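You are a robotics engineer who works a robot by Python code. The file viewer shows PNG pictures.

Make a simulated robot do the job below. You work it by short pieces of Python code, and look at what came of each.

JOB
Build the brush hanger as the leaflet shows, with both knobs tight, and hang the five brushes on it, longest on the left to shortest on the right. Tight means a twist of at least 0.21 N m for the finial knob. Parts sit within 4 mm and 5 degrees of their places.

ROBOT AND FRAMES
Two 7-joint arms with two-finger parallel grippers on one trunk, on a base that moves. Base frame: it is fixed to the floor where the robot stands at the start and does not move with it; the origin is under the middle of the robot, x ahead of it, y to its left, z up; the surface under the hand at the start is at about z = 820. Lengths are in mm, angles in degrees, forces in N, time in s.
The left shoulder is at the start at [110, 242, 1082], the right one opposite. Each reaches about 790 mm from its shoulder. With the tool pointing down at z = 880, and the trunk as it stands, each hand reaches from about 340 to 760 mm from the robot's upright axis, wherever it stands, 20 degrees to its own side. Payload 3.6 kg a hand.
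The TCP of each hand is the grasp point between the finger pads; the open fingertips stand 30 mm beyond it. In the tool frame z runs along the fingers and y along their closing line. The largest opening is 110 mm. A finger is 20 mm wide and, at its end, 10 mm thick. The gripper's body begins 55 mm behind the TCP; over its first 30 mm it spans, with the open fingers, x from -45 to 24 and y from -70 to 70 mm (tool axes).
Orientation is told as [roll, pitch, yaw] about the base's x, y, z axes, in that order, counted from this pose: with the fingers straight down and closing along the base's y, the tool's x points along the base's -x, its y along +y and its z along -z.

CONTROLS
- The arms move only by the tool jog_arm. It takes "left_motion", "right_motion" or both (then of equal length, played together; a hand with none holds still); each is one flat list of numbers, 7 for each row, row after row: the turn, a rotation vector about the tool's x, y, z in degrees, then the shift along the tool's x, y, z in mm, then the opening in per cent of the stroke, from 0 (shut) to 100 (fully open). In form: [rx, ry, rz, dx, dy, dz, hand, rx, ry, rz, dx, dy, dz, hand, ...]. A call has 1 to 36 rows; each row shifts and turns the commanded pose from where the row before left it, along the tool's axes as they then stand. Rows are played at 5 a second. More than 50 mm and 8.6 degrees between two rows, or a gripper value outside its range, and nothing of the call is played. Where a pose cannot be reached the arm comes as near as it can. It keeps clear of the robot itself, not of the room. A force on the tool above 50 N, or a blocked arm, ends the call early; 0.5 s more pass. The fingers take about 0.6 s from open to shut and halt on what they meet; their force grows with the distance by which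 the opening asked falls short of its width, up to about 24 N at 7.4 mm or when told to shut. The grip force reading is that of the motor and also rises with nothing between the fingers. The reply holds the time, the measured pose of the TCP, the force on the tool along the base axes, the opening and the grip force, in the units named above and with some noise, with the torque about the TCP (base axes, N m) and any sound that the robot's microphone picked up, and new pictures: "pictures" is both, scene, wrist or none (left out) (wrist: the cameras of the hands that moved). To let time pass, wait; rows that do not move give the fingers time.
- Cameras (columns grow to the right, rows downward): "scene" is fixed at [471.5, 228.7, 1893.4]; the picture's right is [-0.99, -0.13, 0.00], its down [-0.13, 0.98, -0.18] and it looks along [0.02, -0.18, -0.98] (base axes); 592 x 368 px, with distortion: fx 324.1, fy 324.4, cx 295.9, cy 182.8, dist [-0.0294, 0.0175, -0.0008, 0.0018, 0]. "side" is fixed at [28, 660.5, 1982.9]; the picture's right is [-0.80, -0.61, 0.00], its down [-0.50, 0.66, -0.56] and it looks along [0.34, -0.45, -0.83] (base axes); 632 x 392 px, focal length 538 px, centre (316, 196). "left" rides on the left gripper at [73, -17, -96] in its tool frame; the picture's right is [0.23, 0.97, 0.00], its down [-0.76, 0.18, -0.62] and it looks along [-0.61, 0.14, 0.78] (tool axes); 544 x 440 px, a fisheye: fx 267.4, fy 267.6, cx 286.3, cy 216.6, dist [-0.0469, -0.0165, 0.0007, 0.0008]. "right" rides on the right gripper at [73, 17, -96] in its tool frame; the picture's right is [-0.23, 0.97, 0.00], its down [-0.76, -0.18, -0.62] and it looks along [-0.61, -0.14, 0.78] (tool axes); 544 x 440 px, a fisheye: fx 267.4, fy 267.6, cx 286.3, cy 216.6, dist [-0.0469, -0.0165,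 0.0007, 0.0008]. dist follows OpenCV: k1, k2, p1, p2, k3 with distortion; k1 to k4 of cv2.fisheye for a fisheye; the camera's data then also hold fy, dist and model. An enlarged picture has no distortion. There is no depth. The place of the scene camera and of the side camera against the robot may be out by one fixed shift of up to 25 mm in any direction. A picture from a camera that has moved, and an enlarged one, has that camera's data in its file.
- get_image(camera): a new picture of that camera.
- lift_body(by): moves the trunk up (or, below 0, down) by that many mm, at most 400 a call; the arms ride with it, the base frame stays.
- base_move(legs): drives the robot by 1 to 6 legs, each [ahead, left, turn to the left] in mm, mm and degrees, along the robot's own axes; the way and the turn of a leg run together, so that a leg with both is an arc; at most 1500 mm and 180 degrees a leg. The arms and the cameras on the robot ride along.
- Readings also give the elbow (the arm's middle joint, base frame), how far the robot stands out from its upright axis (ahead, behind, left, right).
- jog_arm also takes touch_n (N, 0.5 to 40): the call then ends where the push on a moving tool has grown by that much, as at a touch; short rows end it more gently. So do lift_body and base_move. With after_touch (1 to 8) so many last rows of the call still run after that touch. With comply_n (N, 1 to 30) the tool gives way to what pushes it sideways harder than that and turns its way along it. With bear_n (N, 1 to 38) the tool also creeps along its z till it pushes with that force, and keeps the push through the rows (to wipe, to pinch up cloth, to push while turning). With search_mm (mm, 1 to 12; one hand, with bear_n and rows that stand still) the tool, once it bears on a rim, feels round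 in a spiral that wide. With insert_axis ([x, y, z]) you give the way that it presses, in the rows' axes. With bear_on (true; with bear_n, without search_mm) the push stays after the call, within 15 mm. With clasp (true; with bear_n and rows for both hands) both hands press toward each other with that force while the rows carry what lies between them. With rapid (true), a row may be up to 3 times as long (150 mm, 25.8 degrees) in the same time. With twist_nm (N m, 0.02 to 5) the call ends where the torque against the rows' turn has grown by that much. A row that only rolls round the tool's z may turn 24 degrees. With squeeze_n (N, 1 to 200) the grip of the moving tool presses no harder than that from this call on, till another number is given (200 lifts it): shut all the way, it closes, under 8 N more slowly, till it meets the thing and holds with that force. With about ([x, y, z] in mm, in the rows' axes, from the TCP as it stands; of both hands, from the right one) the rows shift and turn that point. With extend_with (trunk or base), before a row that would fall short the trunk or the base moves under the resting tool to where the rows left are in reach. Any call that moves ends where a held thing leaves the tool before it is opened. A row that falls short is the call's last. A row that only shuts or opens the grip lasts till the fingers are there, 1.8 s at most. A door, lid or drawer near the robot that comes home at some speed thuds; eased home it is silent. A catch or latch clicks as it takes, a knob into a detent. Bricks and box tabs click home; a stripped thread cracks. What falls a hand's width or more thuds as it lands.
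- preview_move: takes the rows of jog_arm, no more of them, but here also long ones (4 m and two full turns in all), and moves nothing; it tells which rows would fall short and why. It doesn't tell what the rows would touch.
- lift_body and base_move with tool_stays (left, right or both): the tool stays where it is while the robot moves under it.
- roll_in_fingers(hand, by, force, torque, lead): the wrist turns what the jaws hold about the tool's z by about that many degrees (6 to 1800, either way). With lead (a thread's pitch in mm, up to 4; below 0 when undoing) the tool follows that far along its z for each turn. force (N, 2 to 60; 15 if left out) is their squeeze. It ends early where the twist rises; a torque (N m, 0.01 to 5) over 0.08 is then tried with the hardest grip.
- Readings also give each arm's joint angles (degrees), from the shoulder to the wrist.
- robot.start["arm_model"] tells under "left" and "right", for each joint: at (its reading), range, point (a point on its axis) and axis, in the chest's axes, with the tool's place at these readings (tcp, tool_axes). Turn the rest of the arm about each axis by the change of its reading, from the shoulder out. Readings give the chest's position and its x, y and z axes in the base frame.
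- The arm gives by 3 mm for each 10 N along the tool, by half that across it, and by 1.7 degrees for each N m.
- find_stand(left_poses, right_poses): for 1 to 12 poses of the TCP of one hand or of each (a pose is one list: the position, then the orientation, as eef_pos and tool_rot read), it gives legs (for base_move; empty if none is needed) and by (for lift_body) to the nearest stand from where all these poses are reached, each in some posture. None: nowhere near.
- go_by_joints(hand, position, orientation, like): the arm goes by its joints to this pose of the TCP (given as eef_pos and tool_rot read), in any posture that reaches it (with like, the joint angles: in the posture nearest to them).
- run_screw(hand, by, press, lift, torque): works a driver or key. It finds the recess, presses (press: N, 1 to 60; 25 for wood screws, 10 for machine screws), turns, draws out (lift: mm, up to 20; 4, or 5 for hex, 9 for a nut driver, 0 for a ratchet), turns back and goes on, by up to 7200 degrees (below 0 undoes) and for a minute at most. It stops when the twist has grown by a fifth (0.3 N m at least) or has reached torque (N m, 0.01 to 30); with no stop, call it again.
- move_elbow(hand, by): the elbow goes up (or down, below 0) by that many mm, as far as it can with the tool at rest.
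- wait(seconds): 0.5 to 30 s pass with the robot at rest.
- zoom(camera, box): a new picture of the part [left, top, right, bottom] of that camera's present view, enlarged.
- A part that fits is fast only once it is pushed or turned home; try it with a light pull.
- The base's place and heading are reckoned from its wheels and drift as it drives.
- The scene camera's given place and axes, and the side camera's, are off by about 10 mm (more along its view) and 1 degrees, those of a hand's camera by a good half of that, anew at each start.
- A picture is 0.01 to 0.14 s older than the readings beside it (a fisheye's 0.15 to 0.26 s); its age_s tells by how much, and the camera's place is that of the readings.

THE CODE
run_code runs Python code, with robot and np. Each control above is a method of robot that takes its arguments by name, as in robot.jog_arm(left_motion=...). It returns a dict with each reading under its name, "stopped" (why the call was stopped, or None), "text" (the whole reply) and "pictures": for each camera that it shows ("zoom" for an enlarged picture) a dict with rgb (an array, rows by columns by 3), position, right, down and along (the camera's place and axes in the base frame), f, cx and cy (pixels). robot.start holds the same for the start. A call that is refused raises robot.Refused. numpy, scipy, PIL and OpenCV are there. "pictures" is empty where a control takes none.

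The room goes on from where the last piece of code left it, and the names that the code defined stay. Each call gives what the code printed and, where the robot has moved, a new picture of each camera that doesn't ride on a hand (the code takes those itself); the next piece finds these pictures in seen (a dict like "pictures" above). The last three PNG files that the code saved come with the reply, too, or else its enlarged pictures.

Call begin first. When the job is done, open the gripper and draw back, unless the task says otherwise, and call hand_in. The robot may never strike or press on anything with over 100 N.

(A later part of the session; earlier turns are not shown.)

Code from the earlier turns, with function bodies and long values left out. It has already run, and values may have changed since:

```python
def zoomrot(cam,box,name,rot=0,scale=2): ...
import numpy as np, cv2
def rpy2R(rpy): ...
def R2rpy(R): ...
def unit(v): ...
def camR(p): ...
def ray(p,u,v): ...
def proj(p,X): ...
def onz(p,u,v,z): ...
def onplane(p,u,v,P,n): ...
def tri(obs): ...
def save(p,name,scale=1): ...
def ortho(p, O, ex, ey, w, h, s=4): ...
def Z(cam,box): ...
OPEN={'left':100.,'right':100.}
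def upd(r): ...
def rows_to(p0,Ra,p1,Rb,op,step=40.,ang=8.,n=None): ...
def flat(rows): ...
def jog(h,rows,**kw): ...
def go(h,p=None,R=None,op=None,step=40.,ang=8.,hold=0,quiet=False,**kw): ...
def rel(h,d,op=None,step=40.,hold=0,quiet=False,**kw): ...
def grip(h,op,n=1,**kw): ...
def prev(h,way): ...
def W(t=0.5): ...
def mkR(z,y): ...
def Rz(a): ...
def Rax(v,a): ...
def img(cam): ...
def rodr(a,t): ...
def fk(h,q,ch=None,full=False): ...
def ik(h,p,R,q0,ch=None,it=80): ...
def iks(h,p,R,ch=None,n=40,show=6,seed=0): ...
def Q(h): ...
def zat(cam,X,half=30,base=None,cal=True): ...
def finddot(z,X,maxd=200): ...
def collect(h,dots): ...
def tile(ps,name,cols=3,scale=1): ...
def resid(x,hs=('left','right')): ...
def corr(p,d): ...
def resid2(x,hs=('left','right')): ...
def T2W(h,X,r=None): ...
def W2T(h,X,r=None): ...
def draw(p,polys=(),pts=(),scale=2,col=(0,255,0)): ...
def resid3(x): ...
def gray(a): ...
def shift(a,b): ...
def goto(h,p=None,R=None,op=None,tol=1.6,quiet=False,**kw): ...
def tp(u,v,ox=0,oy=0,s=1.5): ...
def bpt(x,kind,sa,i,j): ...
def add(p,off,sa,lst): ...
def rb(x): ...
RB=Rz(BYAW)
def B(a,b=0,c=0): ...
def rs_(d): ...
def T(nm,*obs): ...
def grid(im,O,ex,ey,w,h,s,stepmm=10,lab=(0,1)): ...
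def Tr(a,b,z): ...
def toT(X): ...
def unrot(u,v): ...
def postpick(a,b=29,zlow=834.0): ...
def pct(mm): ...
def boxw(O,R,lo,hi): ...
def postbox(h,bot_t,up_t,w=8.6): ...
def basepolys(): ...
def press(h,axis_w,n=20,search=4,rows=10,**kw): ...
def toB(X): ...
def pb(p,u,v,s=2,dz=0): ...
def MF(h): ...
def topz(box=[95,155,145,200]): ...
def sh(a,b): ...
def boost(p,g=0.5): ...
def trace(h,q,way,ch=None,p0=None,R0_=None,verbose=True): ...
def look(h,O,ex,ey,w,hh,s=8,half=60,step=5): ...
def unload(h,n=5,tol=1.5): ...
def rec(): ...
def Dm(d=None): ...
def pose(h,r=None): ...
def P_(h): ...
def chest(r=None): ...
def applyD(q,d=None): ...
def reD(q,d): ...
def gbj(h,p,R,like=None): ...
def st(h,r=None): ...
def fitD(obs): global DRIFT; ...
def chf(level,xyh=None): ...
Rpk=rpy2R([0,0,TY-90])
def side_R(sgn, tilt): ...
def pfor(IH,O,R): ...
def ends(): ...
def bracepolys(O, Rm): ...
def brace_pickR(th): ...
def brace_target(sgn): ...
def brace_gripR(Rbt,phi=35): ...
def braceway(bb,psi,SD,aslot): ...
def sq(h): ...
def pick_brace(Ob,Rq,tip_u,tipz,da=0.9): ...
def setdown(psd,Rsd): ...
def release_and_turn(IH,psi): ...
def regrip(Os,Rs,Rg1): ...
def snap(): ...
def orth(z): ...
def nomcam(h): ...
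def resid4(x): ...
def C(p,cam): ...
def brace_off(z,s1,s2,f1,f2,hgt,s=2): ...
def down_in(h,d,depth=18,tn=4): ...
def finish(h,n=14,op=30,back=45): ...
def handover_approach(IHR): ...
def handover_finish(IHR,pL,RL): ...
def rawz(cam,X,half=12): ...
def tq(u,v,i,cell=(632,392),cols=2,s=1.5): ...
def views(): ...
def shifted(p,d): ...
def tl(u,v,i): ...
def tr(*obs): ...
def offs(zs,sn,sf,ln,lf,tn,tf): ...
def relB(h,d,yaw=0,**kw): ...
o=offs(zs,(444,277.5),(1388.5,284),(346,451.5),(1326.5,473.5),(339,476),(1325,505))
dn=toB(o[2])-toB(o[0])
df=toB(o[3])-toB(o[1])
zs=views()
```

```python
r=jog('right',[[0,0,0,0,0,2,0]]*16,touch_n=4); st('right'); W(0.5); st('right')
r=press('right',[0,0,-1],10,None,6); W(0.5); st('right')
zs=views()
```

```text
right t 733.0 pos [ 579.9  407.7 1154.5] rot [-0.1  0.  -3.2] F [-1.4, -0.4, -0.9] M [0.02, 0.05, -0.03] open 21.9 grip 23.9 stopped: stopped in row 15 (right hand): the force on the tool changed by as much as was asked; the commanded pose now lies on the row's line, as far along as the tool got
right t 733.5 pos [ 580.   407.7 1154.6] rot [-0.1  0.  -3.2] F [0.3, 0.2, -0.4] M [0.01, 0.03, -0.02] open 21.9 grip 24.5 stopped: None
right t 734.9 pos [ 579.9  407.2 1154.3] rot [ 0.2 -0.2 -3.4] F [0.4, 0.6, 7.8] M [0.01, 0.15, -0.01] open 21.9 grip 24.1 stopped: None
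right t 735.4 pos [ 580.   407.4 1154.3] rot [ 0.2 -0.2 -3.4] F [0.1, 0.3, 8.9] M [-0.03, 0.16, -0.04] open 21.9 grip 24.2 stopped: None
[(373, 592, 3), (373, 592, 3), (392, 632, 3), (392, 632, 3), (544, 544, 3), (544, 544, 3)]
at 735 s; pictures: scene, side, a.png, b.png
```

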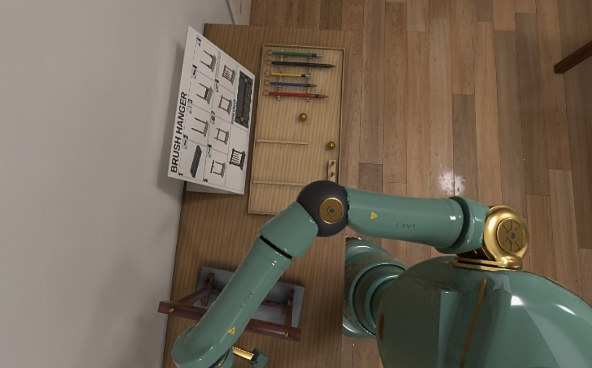

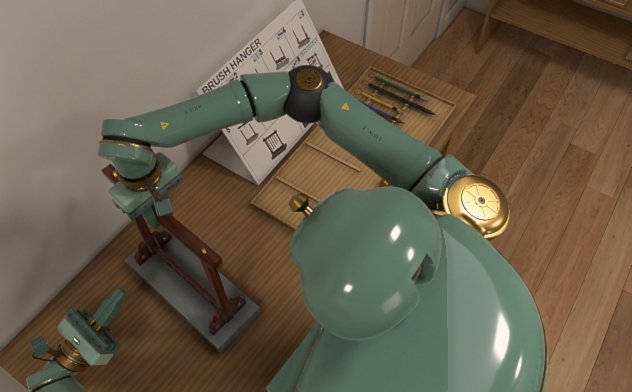

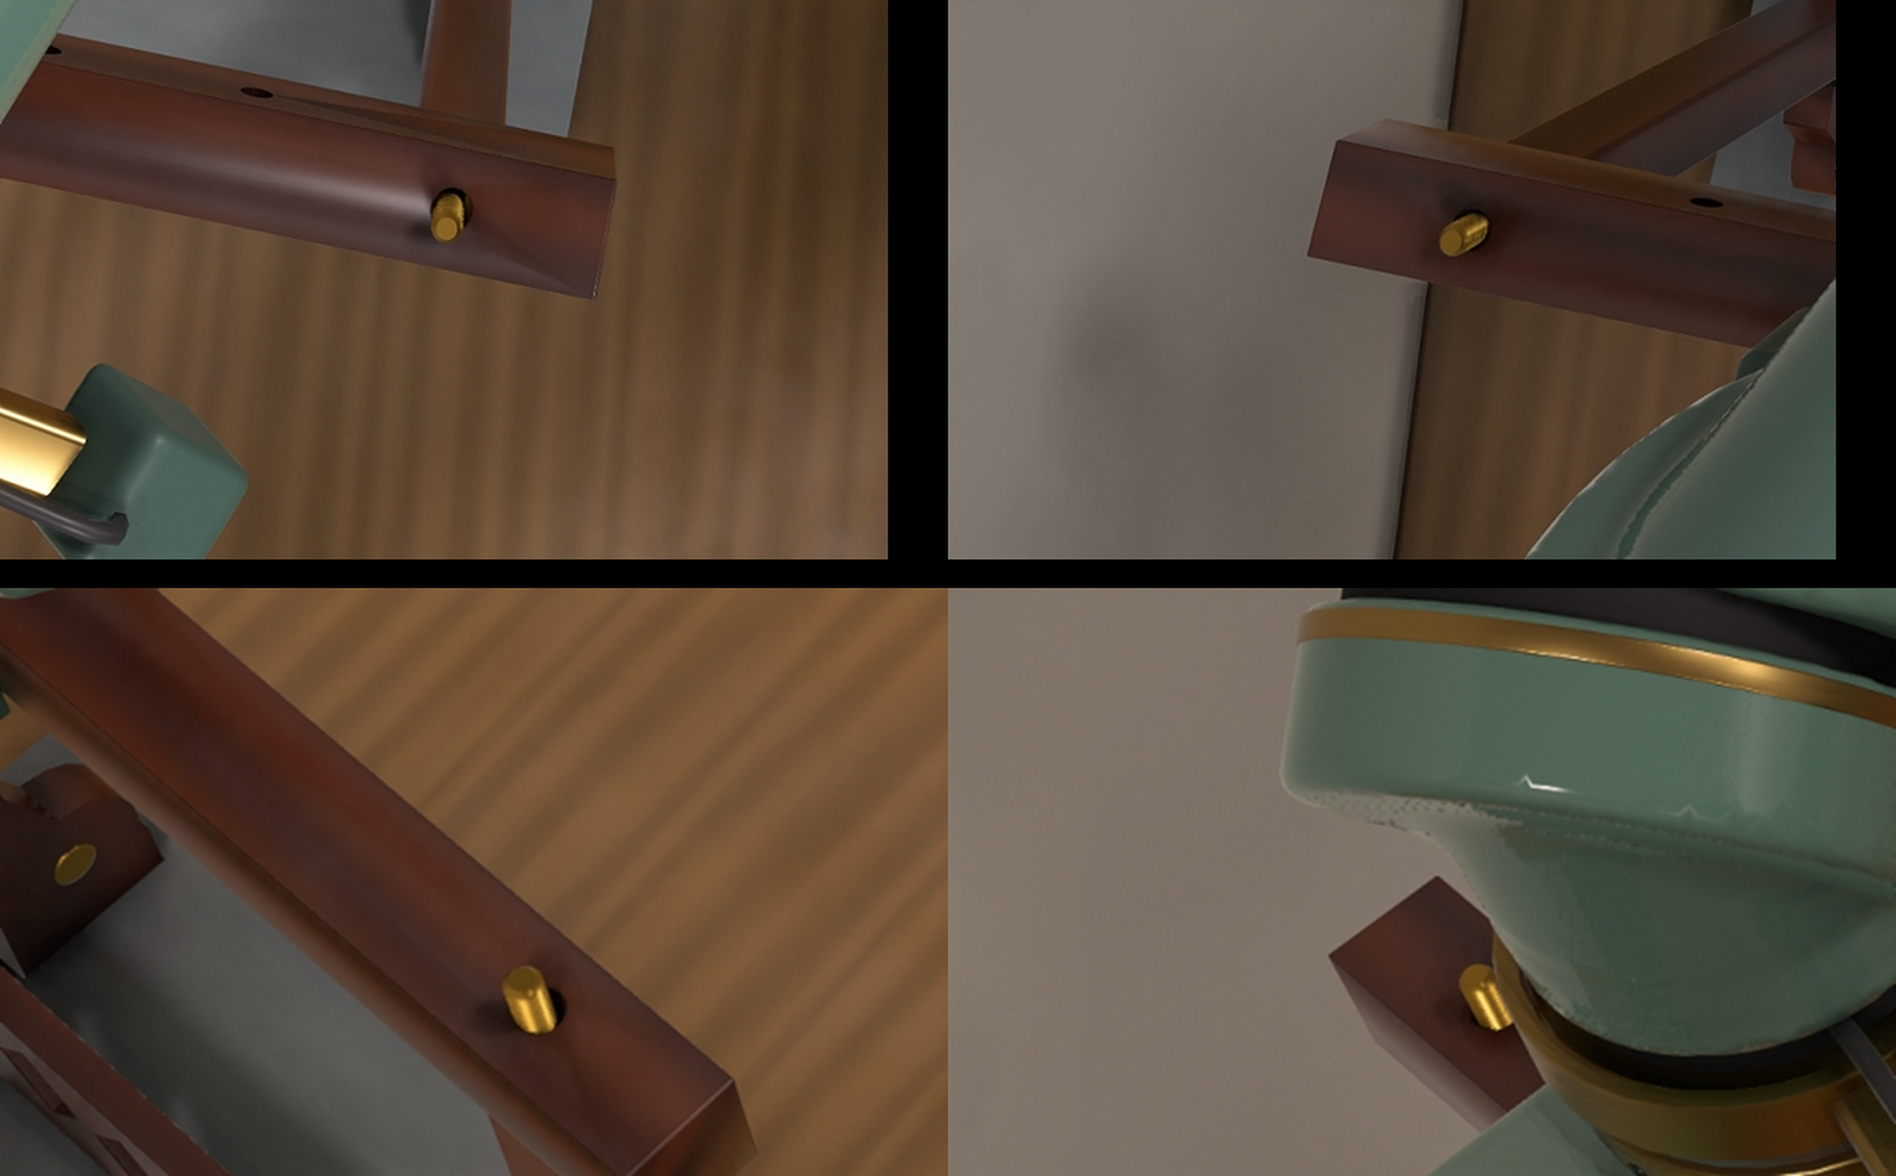

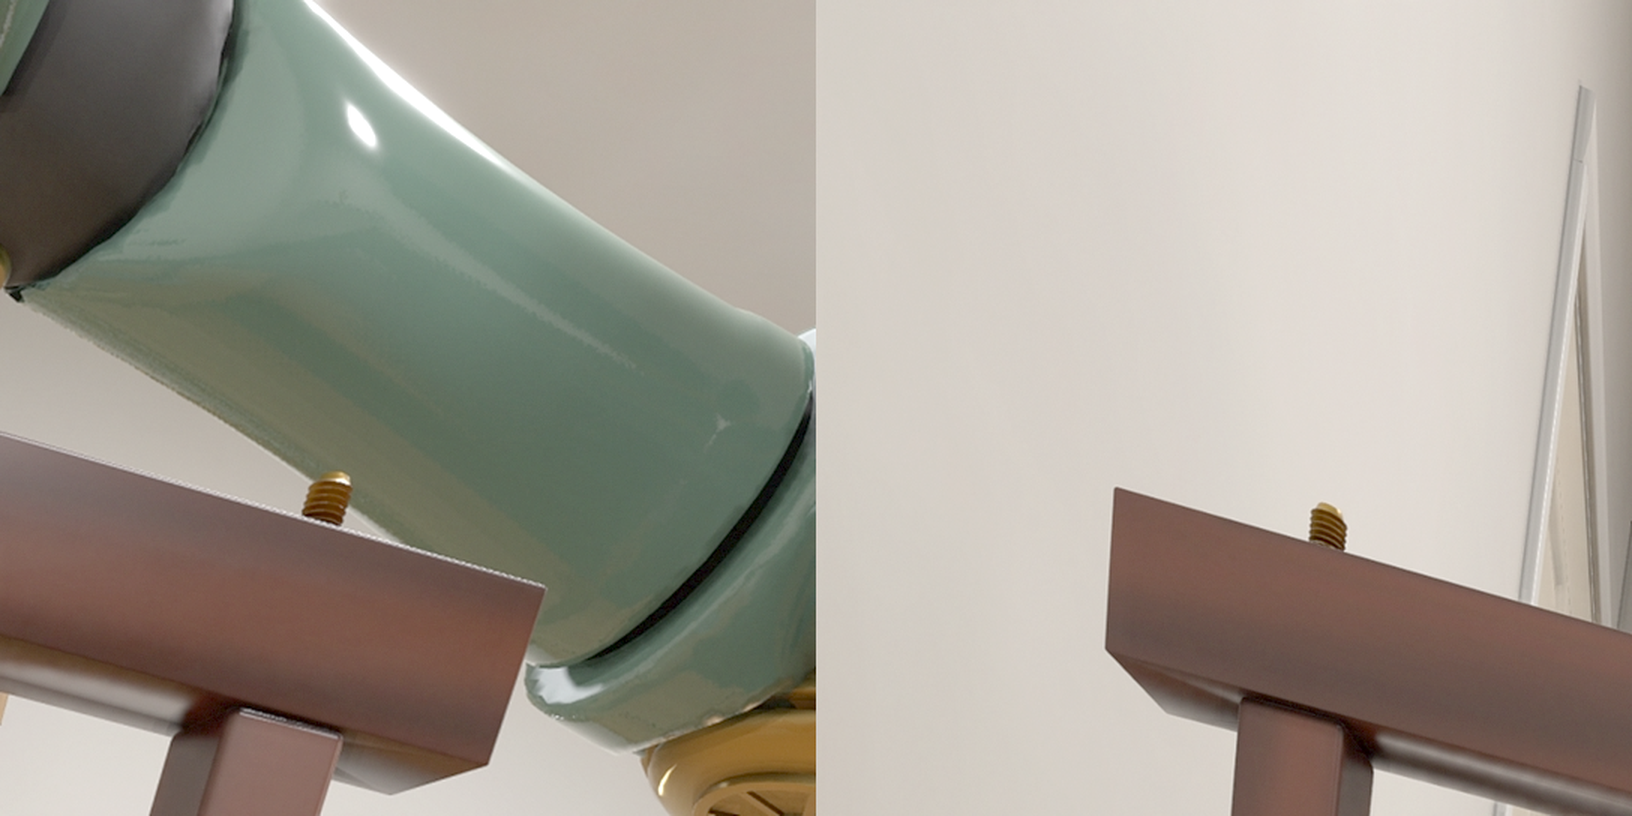

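```python
unload('right'); st('right')
grip('right',pct(44),n=3); 
rel('right',[0,0,70],step=20)
zz=zat('left',B(-122,2,302),half=10); save(boost(zz,0.6),'b.png',1.5)
K1=Tr(-119,-92.5,850); K2=Tr(-22.5,-186,850)
q=trace('right',Q('right'),[(B(-20,-130,390),rpy2R([0,0,-40])),(np.array([480,100,1200]),Rpk),(K1+[0,0,100],Rpk),(K1+[0,0,10],Rpk),(K2+[0,0,100],Rpk),(K2+[0,0,10],Rpk)])
goto('right',B(-20,-130,390),rpy2R([0,0,-40]))
goto('right',[480,100,1200],Rpk)
goto('right',K1+[0,0,90],Rpk,op=pct(50)); W(0.5); print(Q('right'))
zk1=zat('right',K1,half=50); save(zk1,'a.png',1.5)
```

```text
unloaded [ 581.5  408.8 1153.8] [ 0.22 -0.01 -0.99]
right t 738.7 pos [ 581.5  408.8 1153.8] rot [ 0.  -0.3 -3.3] F [0.7, 0.3, -0.6] M [0.01, 0.05, -0.02] open 21.9 grip 24.5 stopped: None
right t 739.7 pos [ 580.7  407.9 1155.5] rot [ 0.  -0.3 -3.3] F [-0.1, 0.0, 0.3] M [-0.01, -0.01, -0.01] open 43.7 grip 0.0 stopped: None
right t 741.0 pos [ 581.   406.6 1224.5] rot [ 0.1 -0.3 -3.4] F [-0.8, 0.4, 0.4] M [-0.04, 0.03, -0.04] open 43.7 grip 0.1 stopped: None
    [ 552.  282. 1243.] [ 119.   28.  -97.   87. -108.  118. -120.] 0.0 elbow [ 384.   50. 1395.]
    [ 480  100 1200] [ 119.   63.  -99.  112. -116.  121.  -86.] 0.0 elbow [ 273.  -97. 1344.]
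    [ 387. -100.  950.] [  96.   93. -118.  107. -120.   77.  -99.] 0.0 elbow [ 131. -145. 1266.]
    [ 387. -100.  860.] [  87.   82. -128.   96. -112.   54.  -89.] 0.0 elbow [ 185. -138. 1253.]
    [ 490. -187.  950.] [  96.   72. -122.   67.  -97.   74. -123.] 0.1 elbow [ 238. -121. 1267.]
    [ 490. -187.  860.] [  79.   63. -120.   53.  -83.   60. -126.] 0.2 elbow [ 273.  -98. 1220.]
right t 743.9 pos [ 550.2  281.9 1243.4] rot [  0.1   0.2 -39.8] F [0.2, -0.2, 0.1] M [0.01, -0.01, -0.03] open 43.7 grip 0.1 stopped: None
right t 747.3 pos [ 481.8  101.8 1200.3] rot [  0.4  -0.4 -86.3] F [0.2, -0.2, -0.1] M [0.0, 0.0, -0.03] open 43.7 grip 0.0 stopped: None
right t 751.1 pos [386.6 -97.6 940.7] rot [  0.2   0.1 -86. ] F [0.2, -0.2, 0.9] M [0.0, 0.04, 0.01] open 49.6 grip 0.0 stopped: None
[  89.6   92.4 -113.4  106.8 -119.2   74.1  -97.7]
at 752 s; pictures: scene, side, b.png, a.png
```

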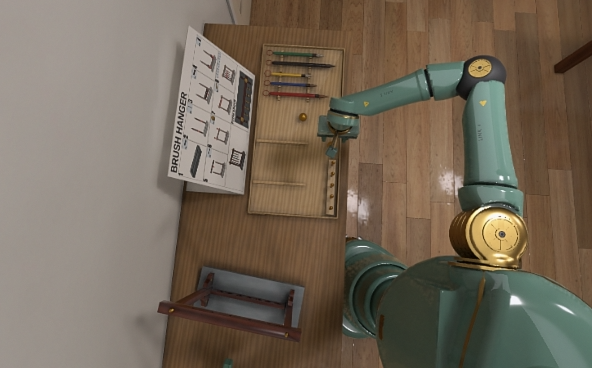

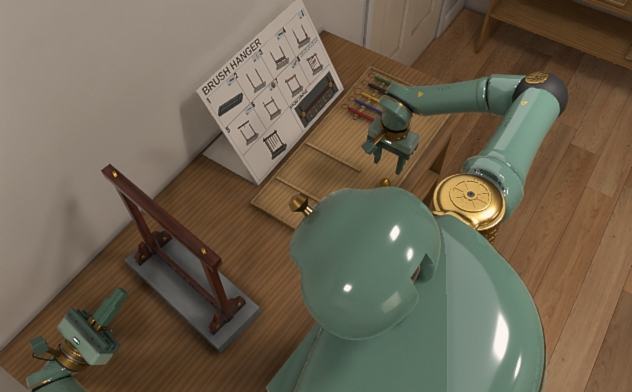

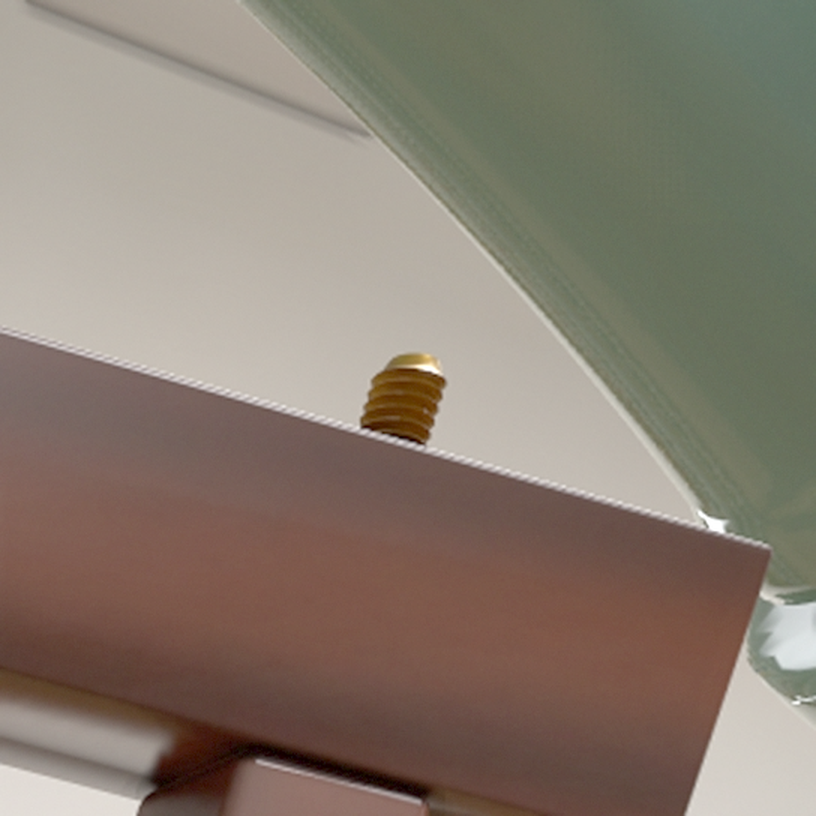

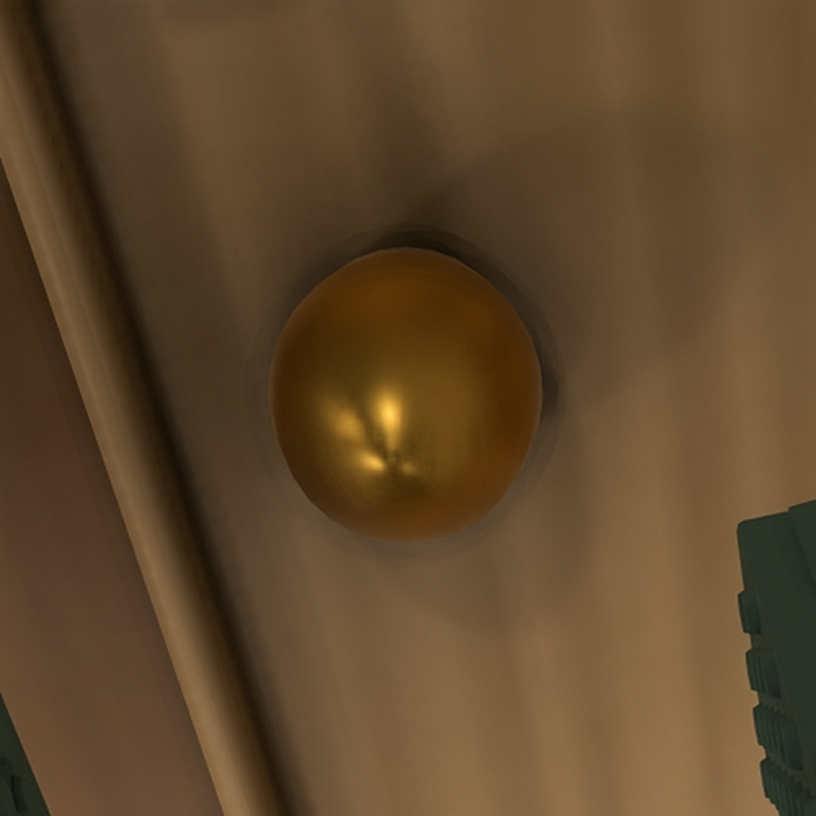

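```python
goto('right',K1+Rpk@np.array([-75,-17,-40]),Rpk); W(0.5)
zk2=zat('right',K1,half=60)
zk3=zat('side',K2,half=15)
zk4=zat('left',K1,half=12)
tile([zk1,zk2,zk3,boost(zk4,0.7)],'a.png',cols=2,scale=1.5)
print(zk1['position'],zk2['position'],zk1['f'],zk2['f'],zk4['f'])
```

```text
right t 753.6 pos [ 374.6 -175.7  889.3] rot [  0.   -0.1 -86.5] F [-0.1, 0.0, -0.4] M [0.01, -0.01, 0.03] open 49.6 grip 0.0 stopped: None
[ 397.47  -37.22 1025.83] [ 386.27 -114.85  974.16] 1242.5 689.1 2029.4
at 754 s; pictures: scene, side, a.png
```

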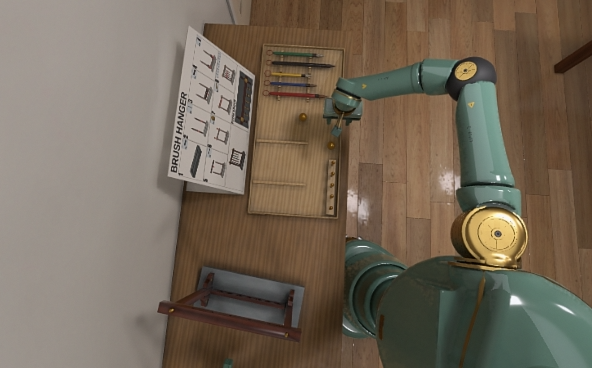

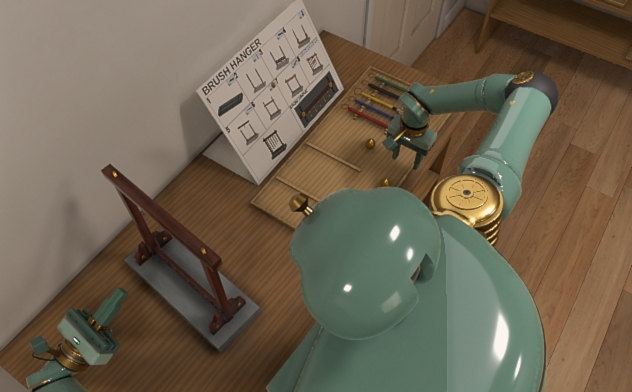

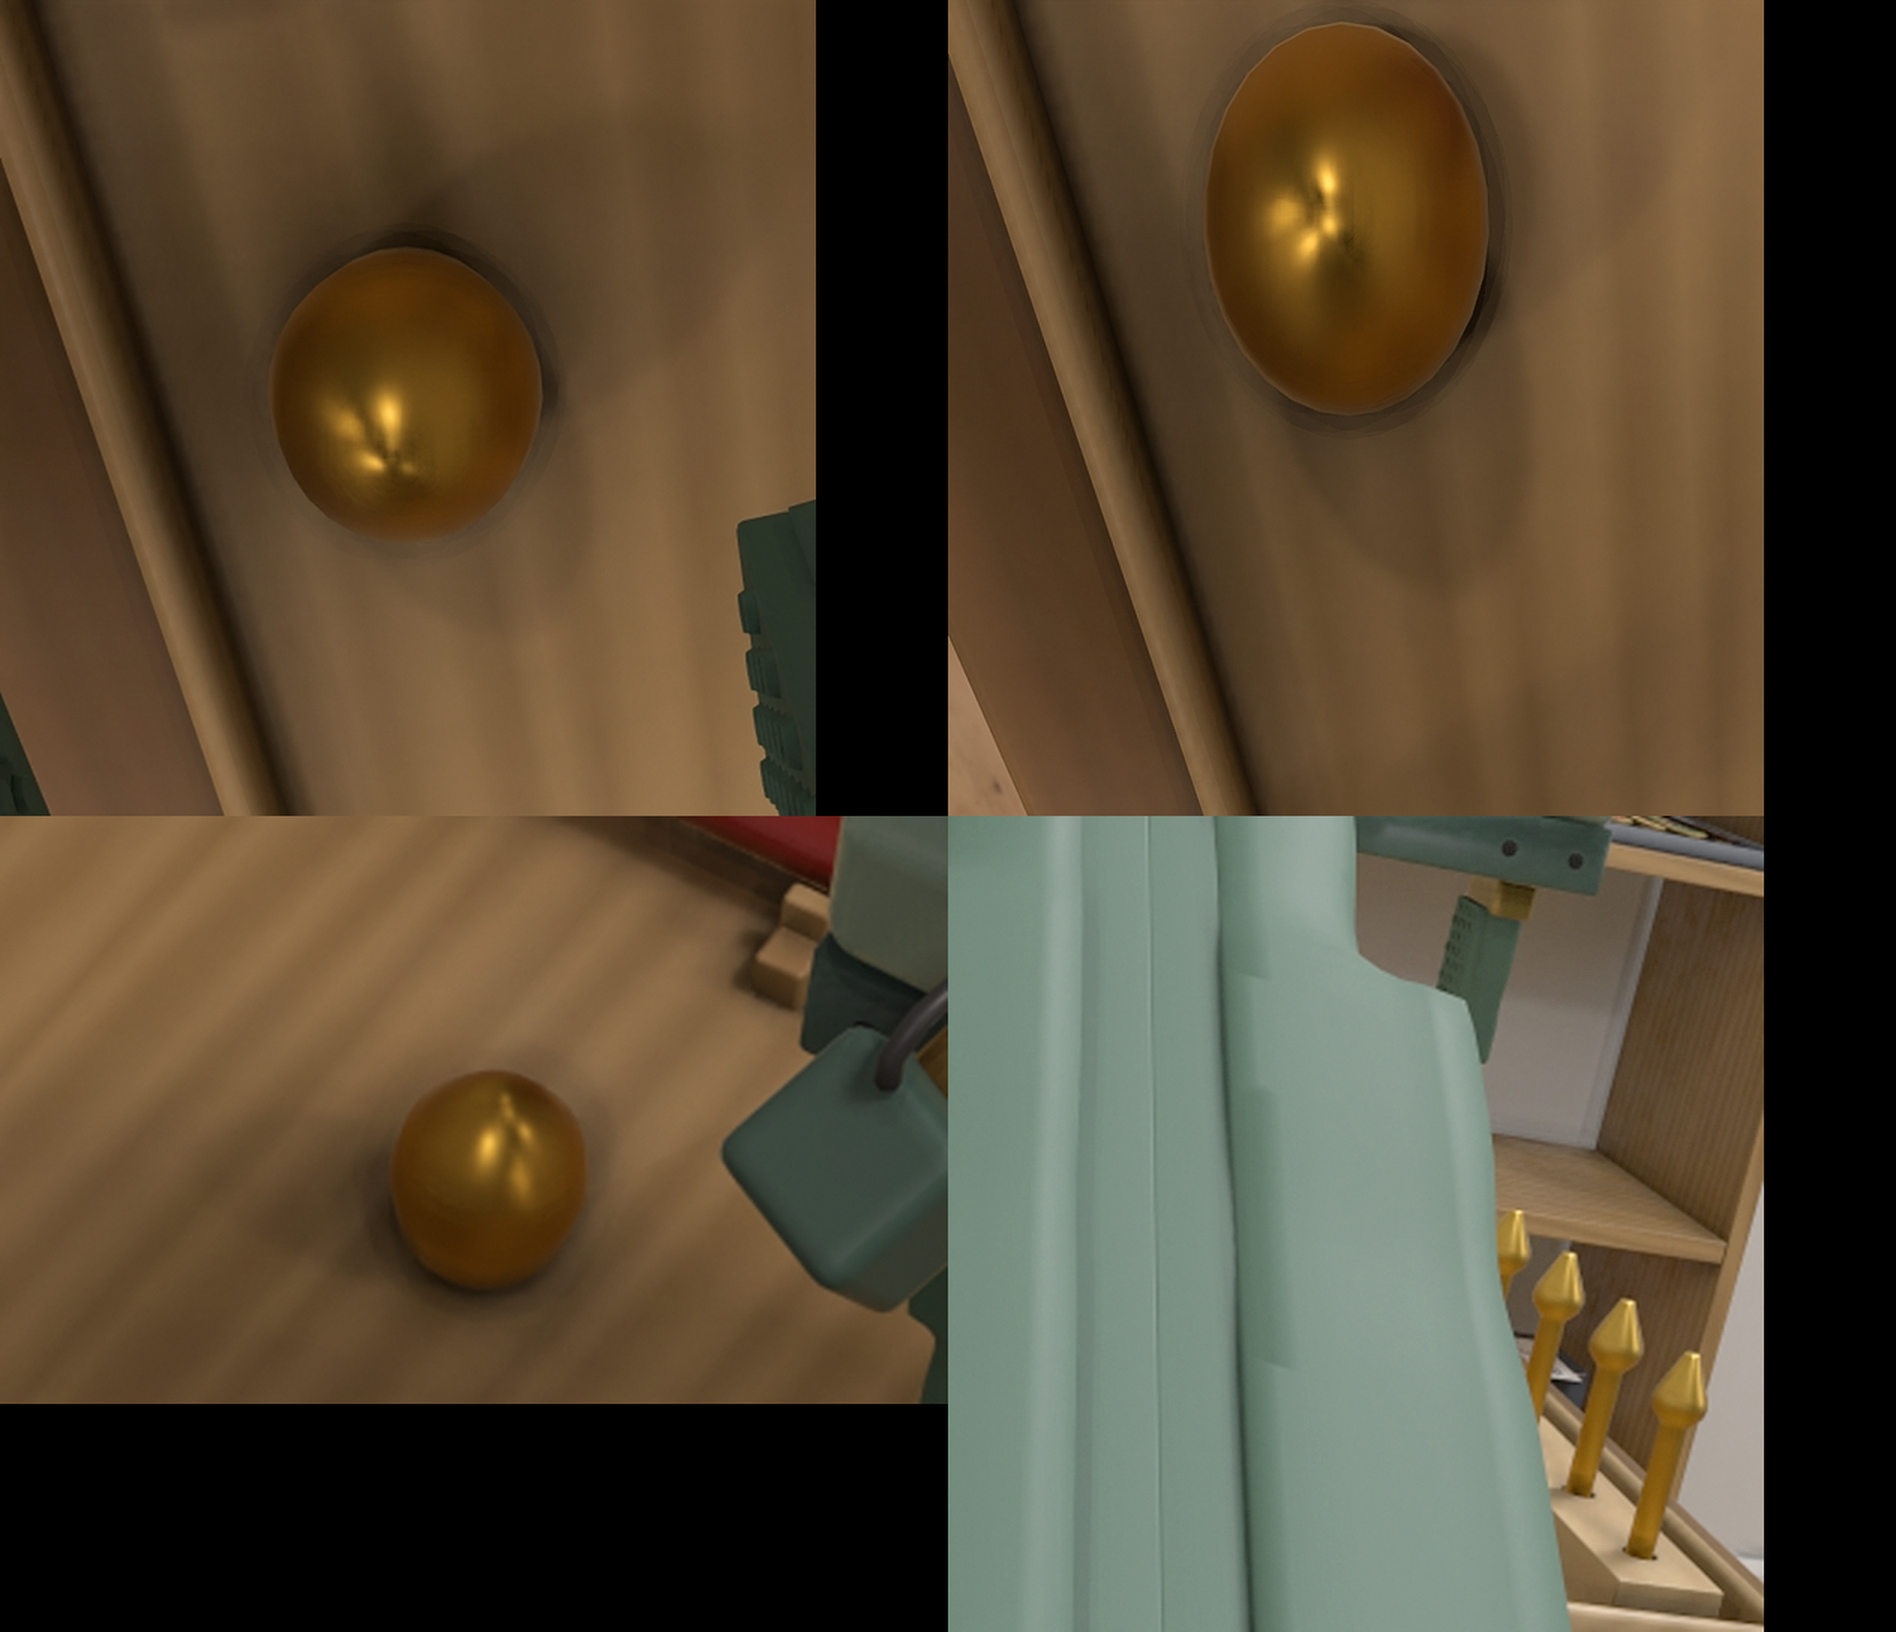

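```python
t2=lambda u,v,i: tq(u,v,i,cell=(632,544))
for zz_ in (834,838,842):
    P=np.array([onz(zk2,*t2(u,v,1),zz_) for u,v in [(1206,220),(1488,215),(1345,22),(1349,414),(1245,80),(1445,78),(1250,358),(1448,355)]])
    A=np.c_[2*P[:,:2],np.ones(len(P))]; s=np.linalg.lstsq(A,(P[:,:2]**2).sum(1),rcond=None)[0]
    print(zz_,s[:2].round(2),np.sqrt(s[2]+s[0]**2+s[1]**2).round(2), toT(np.r_[s[:2],zz_]).round(1))
print(tr((zk1,t2(395,460,0)),(zk2,t2(1340,232,1))))
print(tr((zk1,t2(407,390,0)),(zk2,t2(1347,230,1))))
```

```text
834 [ 385.67 -102.42] 13.99 [-120.9  -94.6  834. ]
838 [ 385.68 -102.78] 13.59 [-120.9  -95.   838. ]
842 [ 385.7  -103.13] 13.19 [-120.9  -95.3  842. ]
(array([ 385.34, -103.17,  844.87]), [0.23825732514338333, 0.2382573251434486])
(array([ 386.33, -101.75,  829.01]), [0.642197846058789, 0.6421978460588704])
at 754 s; pictures: none, as the robot has not moved
```

```python
grip('left',100,n=4); W(0.5)
K1=np.array([385.7,-102.4,840.])
zk4=zat('left',K1,half=12); zk5=zat('left',K2,half=12)
tile([boost(zk4,0.7),boost(zk5,0.7)],'a.png',cols=2,scale=1.7)
print(zk4['position'],zk4['f'],np.linalg.norm(zk4['position']-K1))
```

```text
left t 755.7 pos [ 589.6  561.7 1008.3] rot [-180.    65.6  -93.1] F [0.5, -0.2, -0.4] M [0.0, 0.01, -0.05] open 110.0 grip 0.0 stopped: None
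[ 612.94  685.24 1035.67] 2029.4 842.7929307128263
at 756 s; pictures: scene, side, a.png
```

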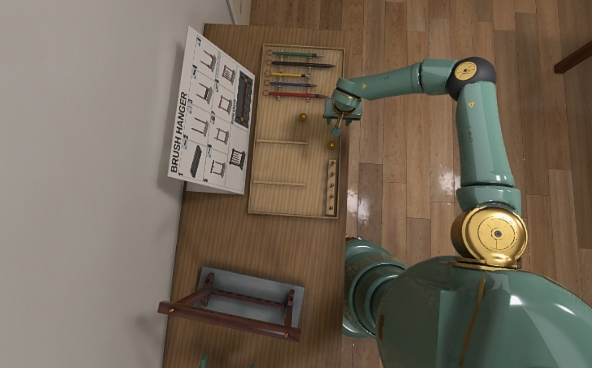

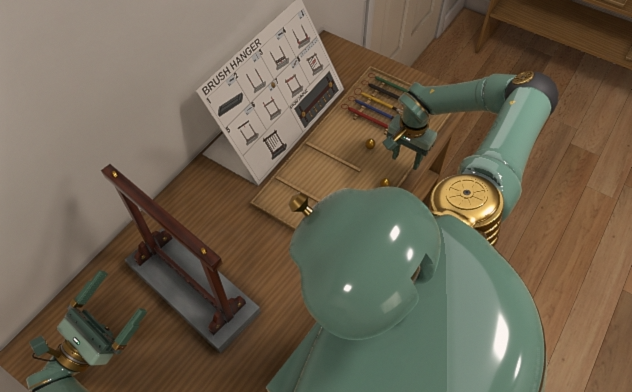

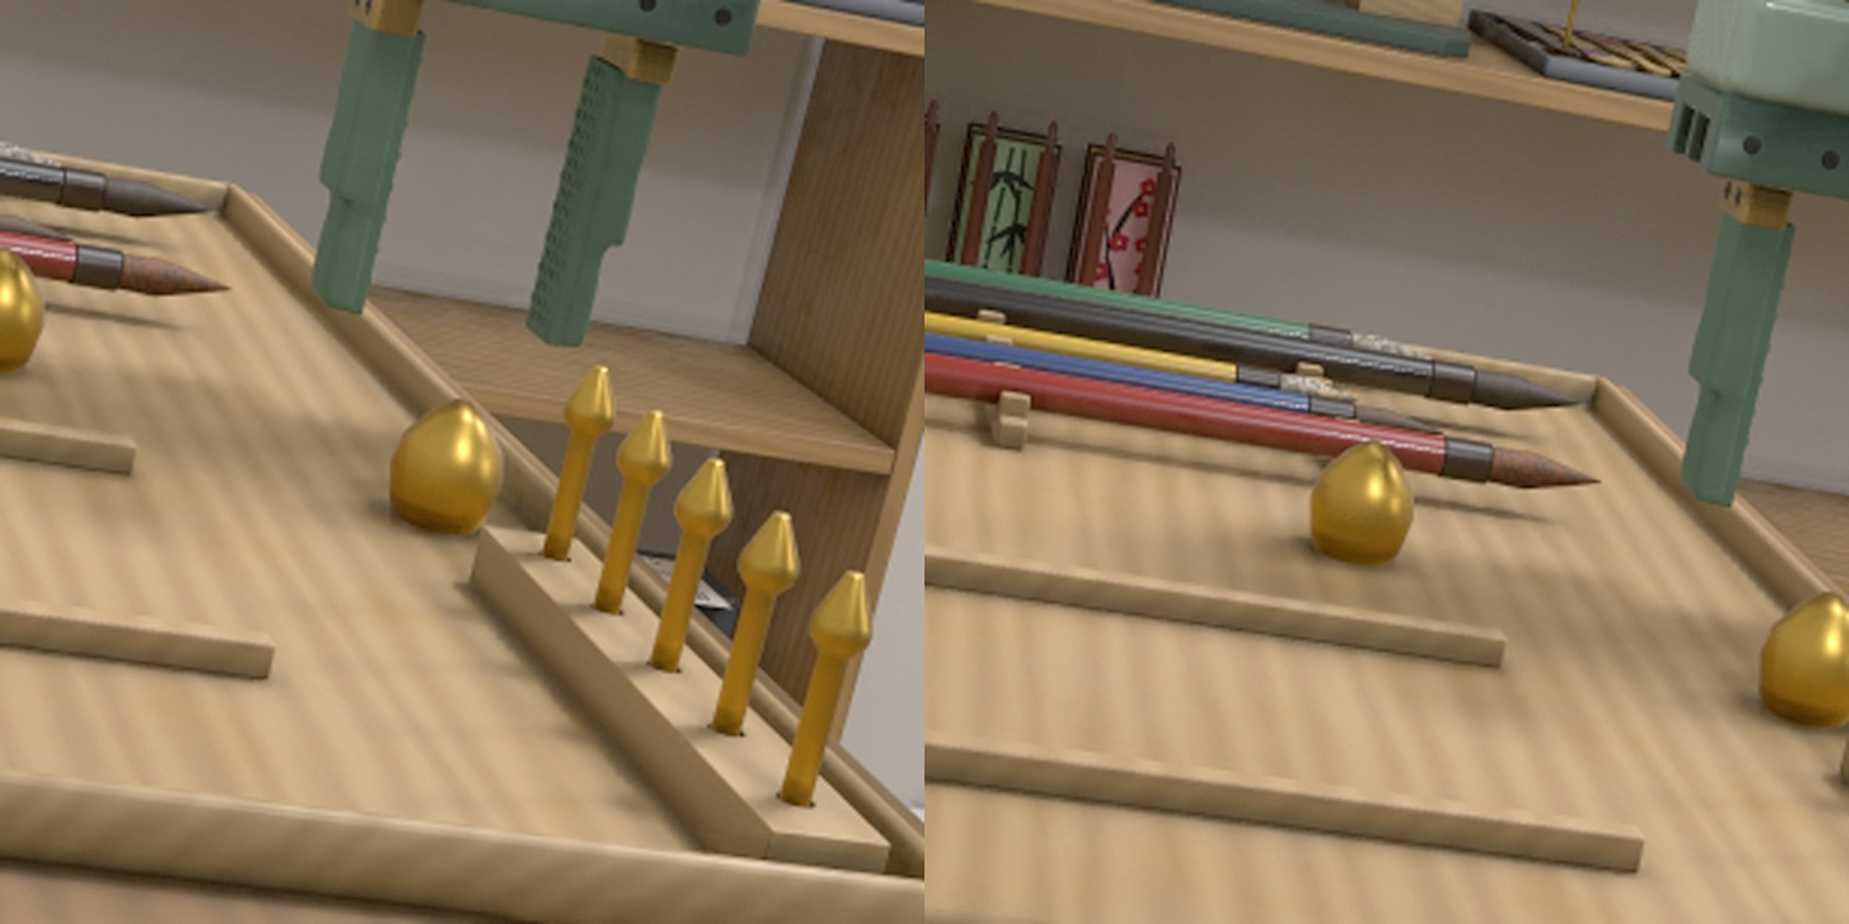

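```python
grip('left',30,n=3)
Rk=rpy2R([0,0,-176.2])
goto('right',[385.7,-150,950],Rpk)
goto('right',[385.7,-102.6,935],Rk,op=pct(42)); print(Q('right'))
goto('right',[385.7,-102.6,895],Rk,tol=0.8); W(0.5); st('right')
zk6=zat('right',K1,half=70)
im=draw(zk6,polys=[np.array([[385.7+13.7*np.cos(t),-102.6+13.7*np.sin(t),837] for t in np.linspace(0,2*np.pi,30)])],scale=2)
save(im,'a.png')
```

```text
left t 757.4 pos [ 589.3  561.5 1008.5] rot [179.6  66.1 -93.4] F [0.3, -0.6, -1.0] M [-0.03, 0.0, 0.01] open 32.3 grip 0.1 stopped: None
right t 758.3 pos [ 386.8 -149.3  950.8] rot [ -0.   -0.2 -86. ] F [-0.2, -0.2, 0.6] M [-0.01, -0.01, 0.04] open 49.6 grip 0.0 stopped: None
right t 762.6 pos [ 384.  -102.3  934. ] rot [   0.1    0.  -176. ] F [-0.8, -0.3, -0.2] M [0.01, -0.03, -0.02] open 41.8 grip 0.1 stopped: None
[  80.8   91.5 -106.5  105.7 -118.6   71.9   -7.1]
right t 764.9 pos [ 385.8 -102.5  894.8] rot [   0.1    0.3 -176.4] F [0.6, 0.6, -0.4] M [0.03, 0.03, 0.0] open 41.8 grip 0.1 stopped: None
right t 765.4 pos [ 385.8 -102.5  894.8] rot [   0.1    0.3 -176.4] F [0.5, -0.3, -0.9] M [-0.01, -0.03, 0.03] open 41.8 grip 0.1 stopped: None
at 765 s; pictures: scene, side, a.png
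```

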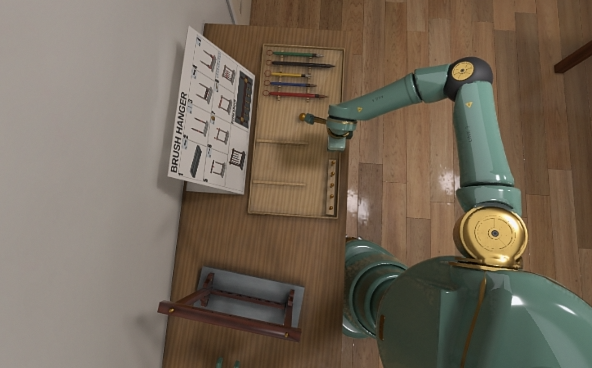

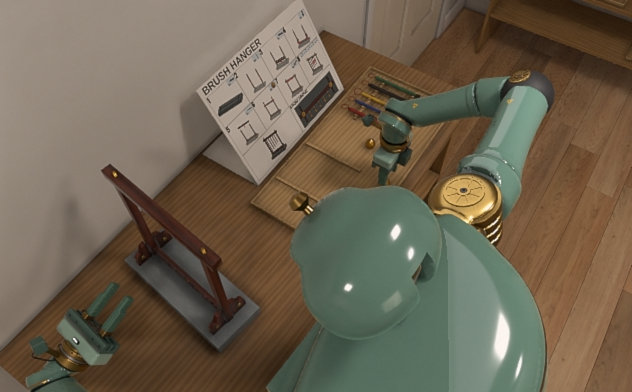

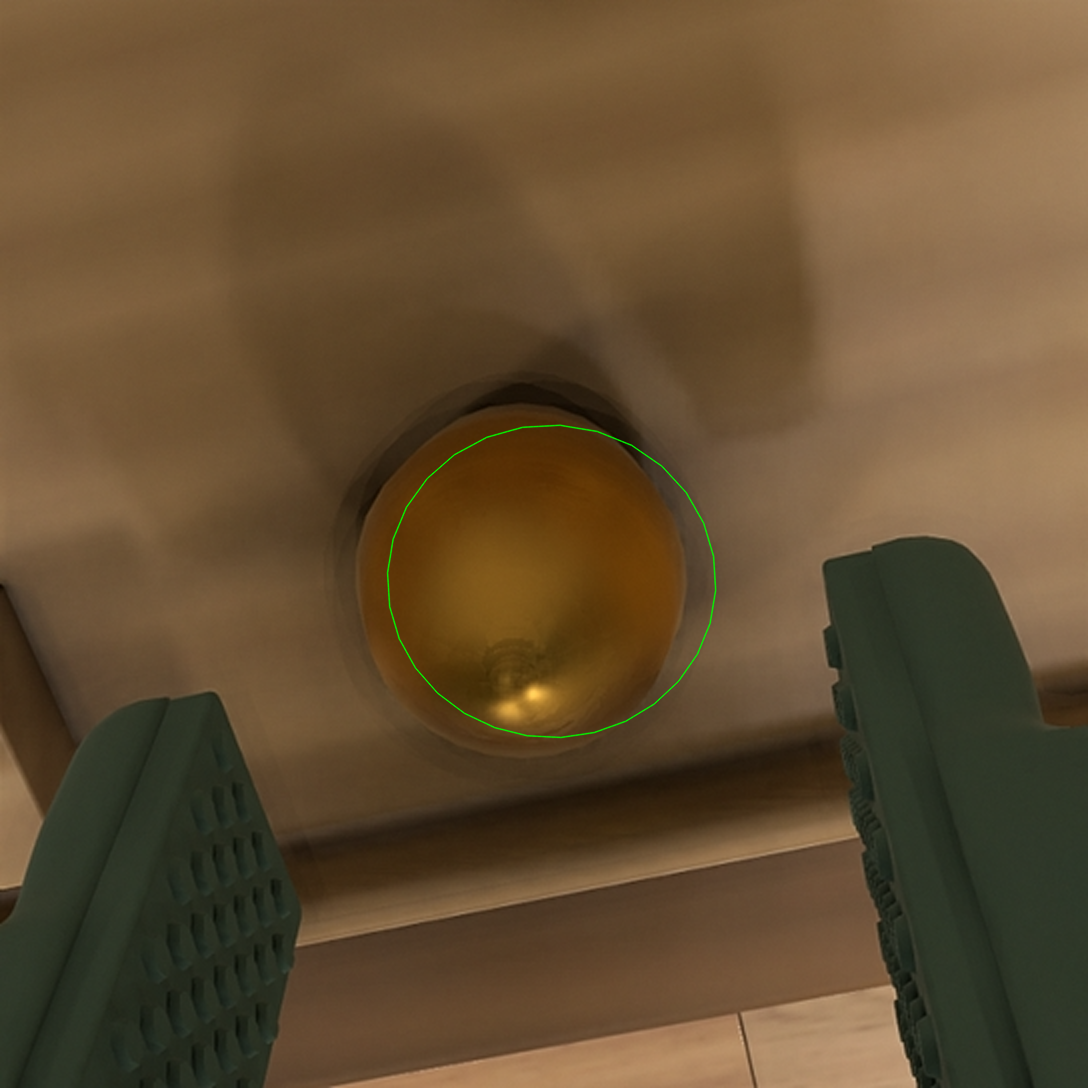

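```python
KP=[(0,10.4),(5,12.2),(9,13.3),(13,13.7),(17,12.9),(21,11),(25,8),(29,3.8)]
def knobpolys(O,ax=np.array([0,0,1.])):
    e1=np.cross(ax,[0,1,0]); e1/=np.linalg.norm(e1); e2=np.cross(ax,e1)
    return [np.array([O+ax*z+r*(np.cos(t)*e1+np.sin(t)*e2) for t in np.linspace(0,2*np.pi,30)]) for z,r in KP]
rel('right',[0,2.4,-10],step=10)
p,_=pose('right')
r=rel('right',[0,0,857.5-p[2]],step=7,touch_n=4); W(0.5); st('right')
p,_=pose('right')
zk6=zat('right',K1,half=70)
im=draw(zk6,polys=knobpolys(np.array([p[0],p[1],824.])),scale=2)
save(im,'a.png')
```

```text
right t 766.3 pos [ 386.2 -100.7  886.6] rot [   0.1    0.3 -176.4] F [0.4, 1.0, 0.3] M [-0.02, 0.05, 0.03] open 41.8 grip 0.0 stopped: None
right t 767.9 pos [386.2 -98.3 856.9] rot [   0.1    0.3 -176.4] F [-0.4, -0.1, 0.4] M [-0.02, 0.01, 0.02] open 41.8 grip 0.0 stopped: None
right t 768.4 pos [386.3 -98.4 856.6] rot [   0.1    0.3 -176.4] F [0.1, -0.2, 0.1] M [-0.01, 0.03, -0.05] open 41.8 grip 0.1 stopped: None
at 768 s; pictures: scene, side, a.png
```

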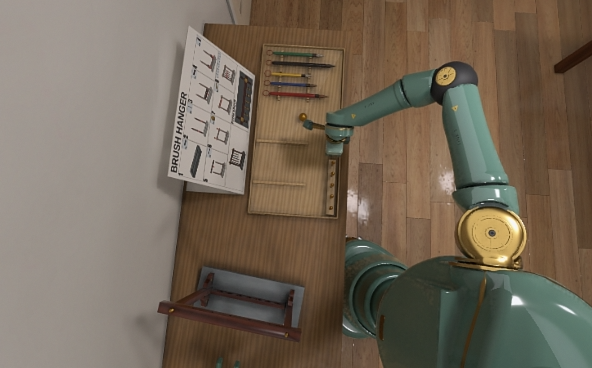

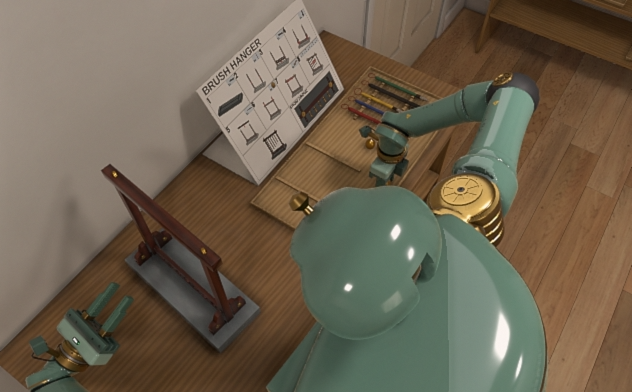

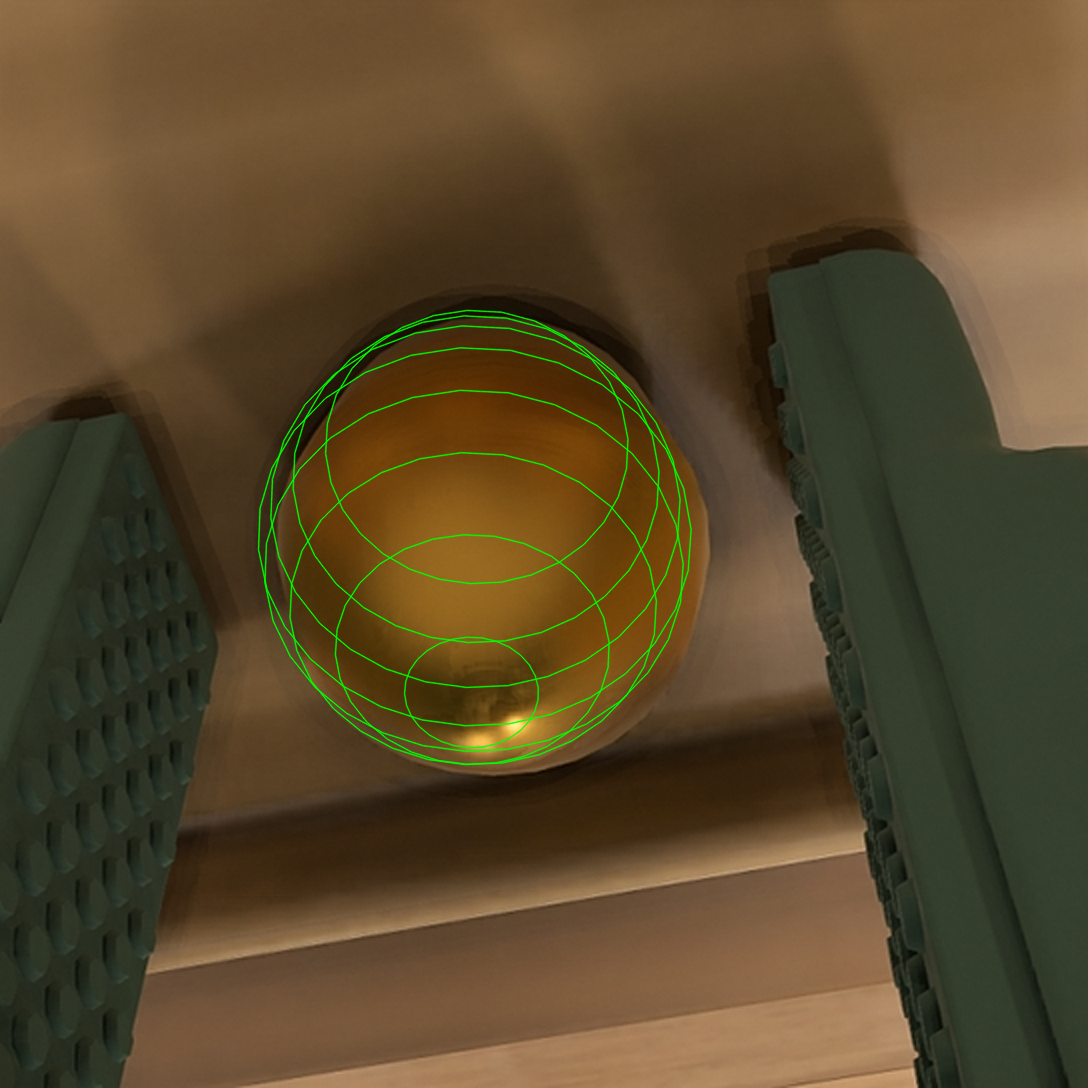

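```python
rel('right',[-0.7,-1.2,0.5]); W(0.5)
grip('right',0,n=2,squeeze_n=7); W(0.5); st('right')
grip('right',0,n=2,squeeze_n=200); W(0.5); st('right')
p,R=pose('right'); KH=p[2]-824
rel('right',[0,0,25],step=10); rel('right',[0,0,80],step=30); W(0.5); st('right')
p,R=pose('right')
zk6=zat('right',p+R[:,2]*20,half=70)
im=draw(zk6,polys=knobpolys(p+R[:,2]*KH),scale=2)
save(im,'a.png'); print(KH)
```

```text
right t 768.8 pos [ 385.3 -100.7  857.1] rot [   0.1    0.3 -176.4] F [-0.3, -0.1, 0.7] M [-0.01, -0.01, -0.01] open 41.8 grip 0.0 stopped: None
right t 770.9 pos [ 385.5 -101.2  857.6] rot [   0.1    0.3 -176.5] F [-1.1, -0.7, 1.0] M [0.0, -0.01, 0.01] open 27.5 grip 5.9 stopped: None
right t 771.4 pos [ 385.5 -101.2  857.6] rot [   0.1    0.3 -176.5] F [-1.2, -0.2, 1.2] M [-0.01, 0.02, 0.02] open 27.5 grip 6.7 stopped: None
right t 771.9 pos [ 385.5 -101.2  857.6] rot [   0.1    0.2 -176.5] F [-1.1, 0.9, 1.5] M [0.0, -0.01, 0.02] open 27.1 grip 23.6 stopped: None
right t 772.4 pos [ 385.6 -101.3  857.6] rot [   0.1    0.2 -176.5] F [-1.4, -0.1, 1.4] M [-0.03, -0.01, 0.01] open 27.1 grip 23.8 stopped: None
right t 773.4 pos [ 386.2 -102.   885.1] rot [   0.1    0.3 -176.5] F [0.2, 0.0, 0.5] M [-0.03, 0.03, 0.01] open 27.1 grip 23.4 stopped: None
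right t 774.4 pos [ 385.2 -104.1  965.6] rot [   0.1    0.2 -176.5] F [0.0, -0.7, -1.7] M [0.02, -0.01, 0.01] open 27.1 grip 22.9 stopped: None
right t 774.9 pos [ 385.3 -104.4  964.8] rot [   0.1    0.2 -176.5] F [0.9, 0.5, -1.0] M [-0.02, 0.05, -0.03] open 27.1 grip 23.2 stopped: None
33.60000000000002
at 775 s; pictures: scene, side, a.png
```

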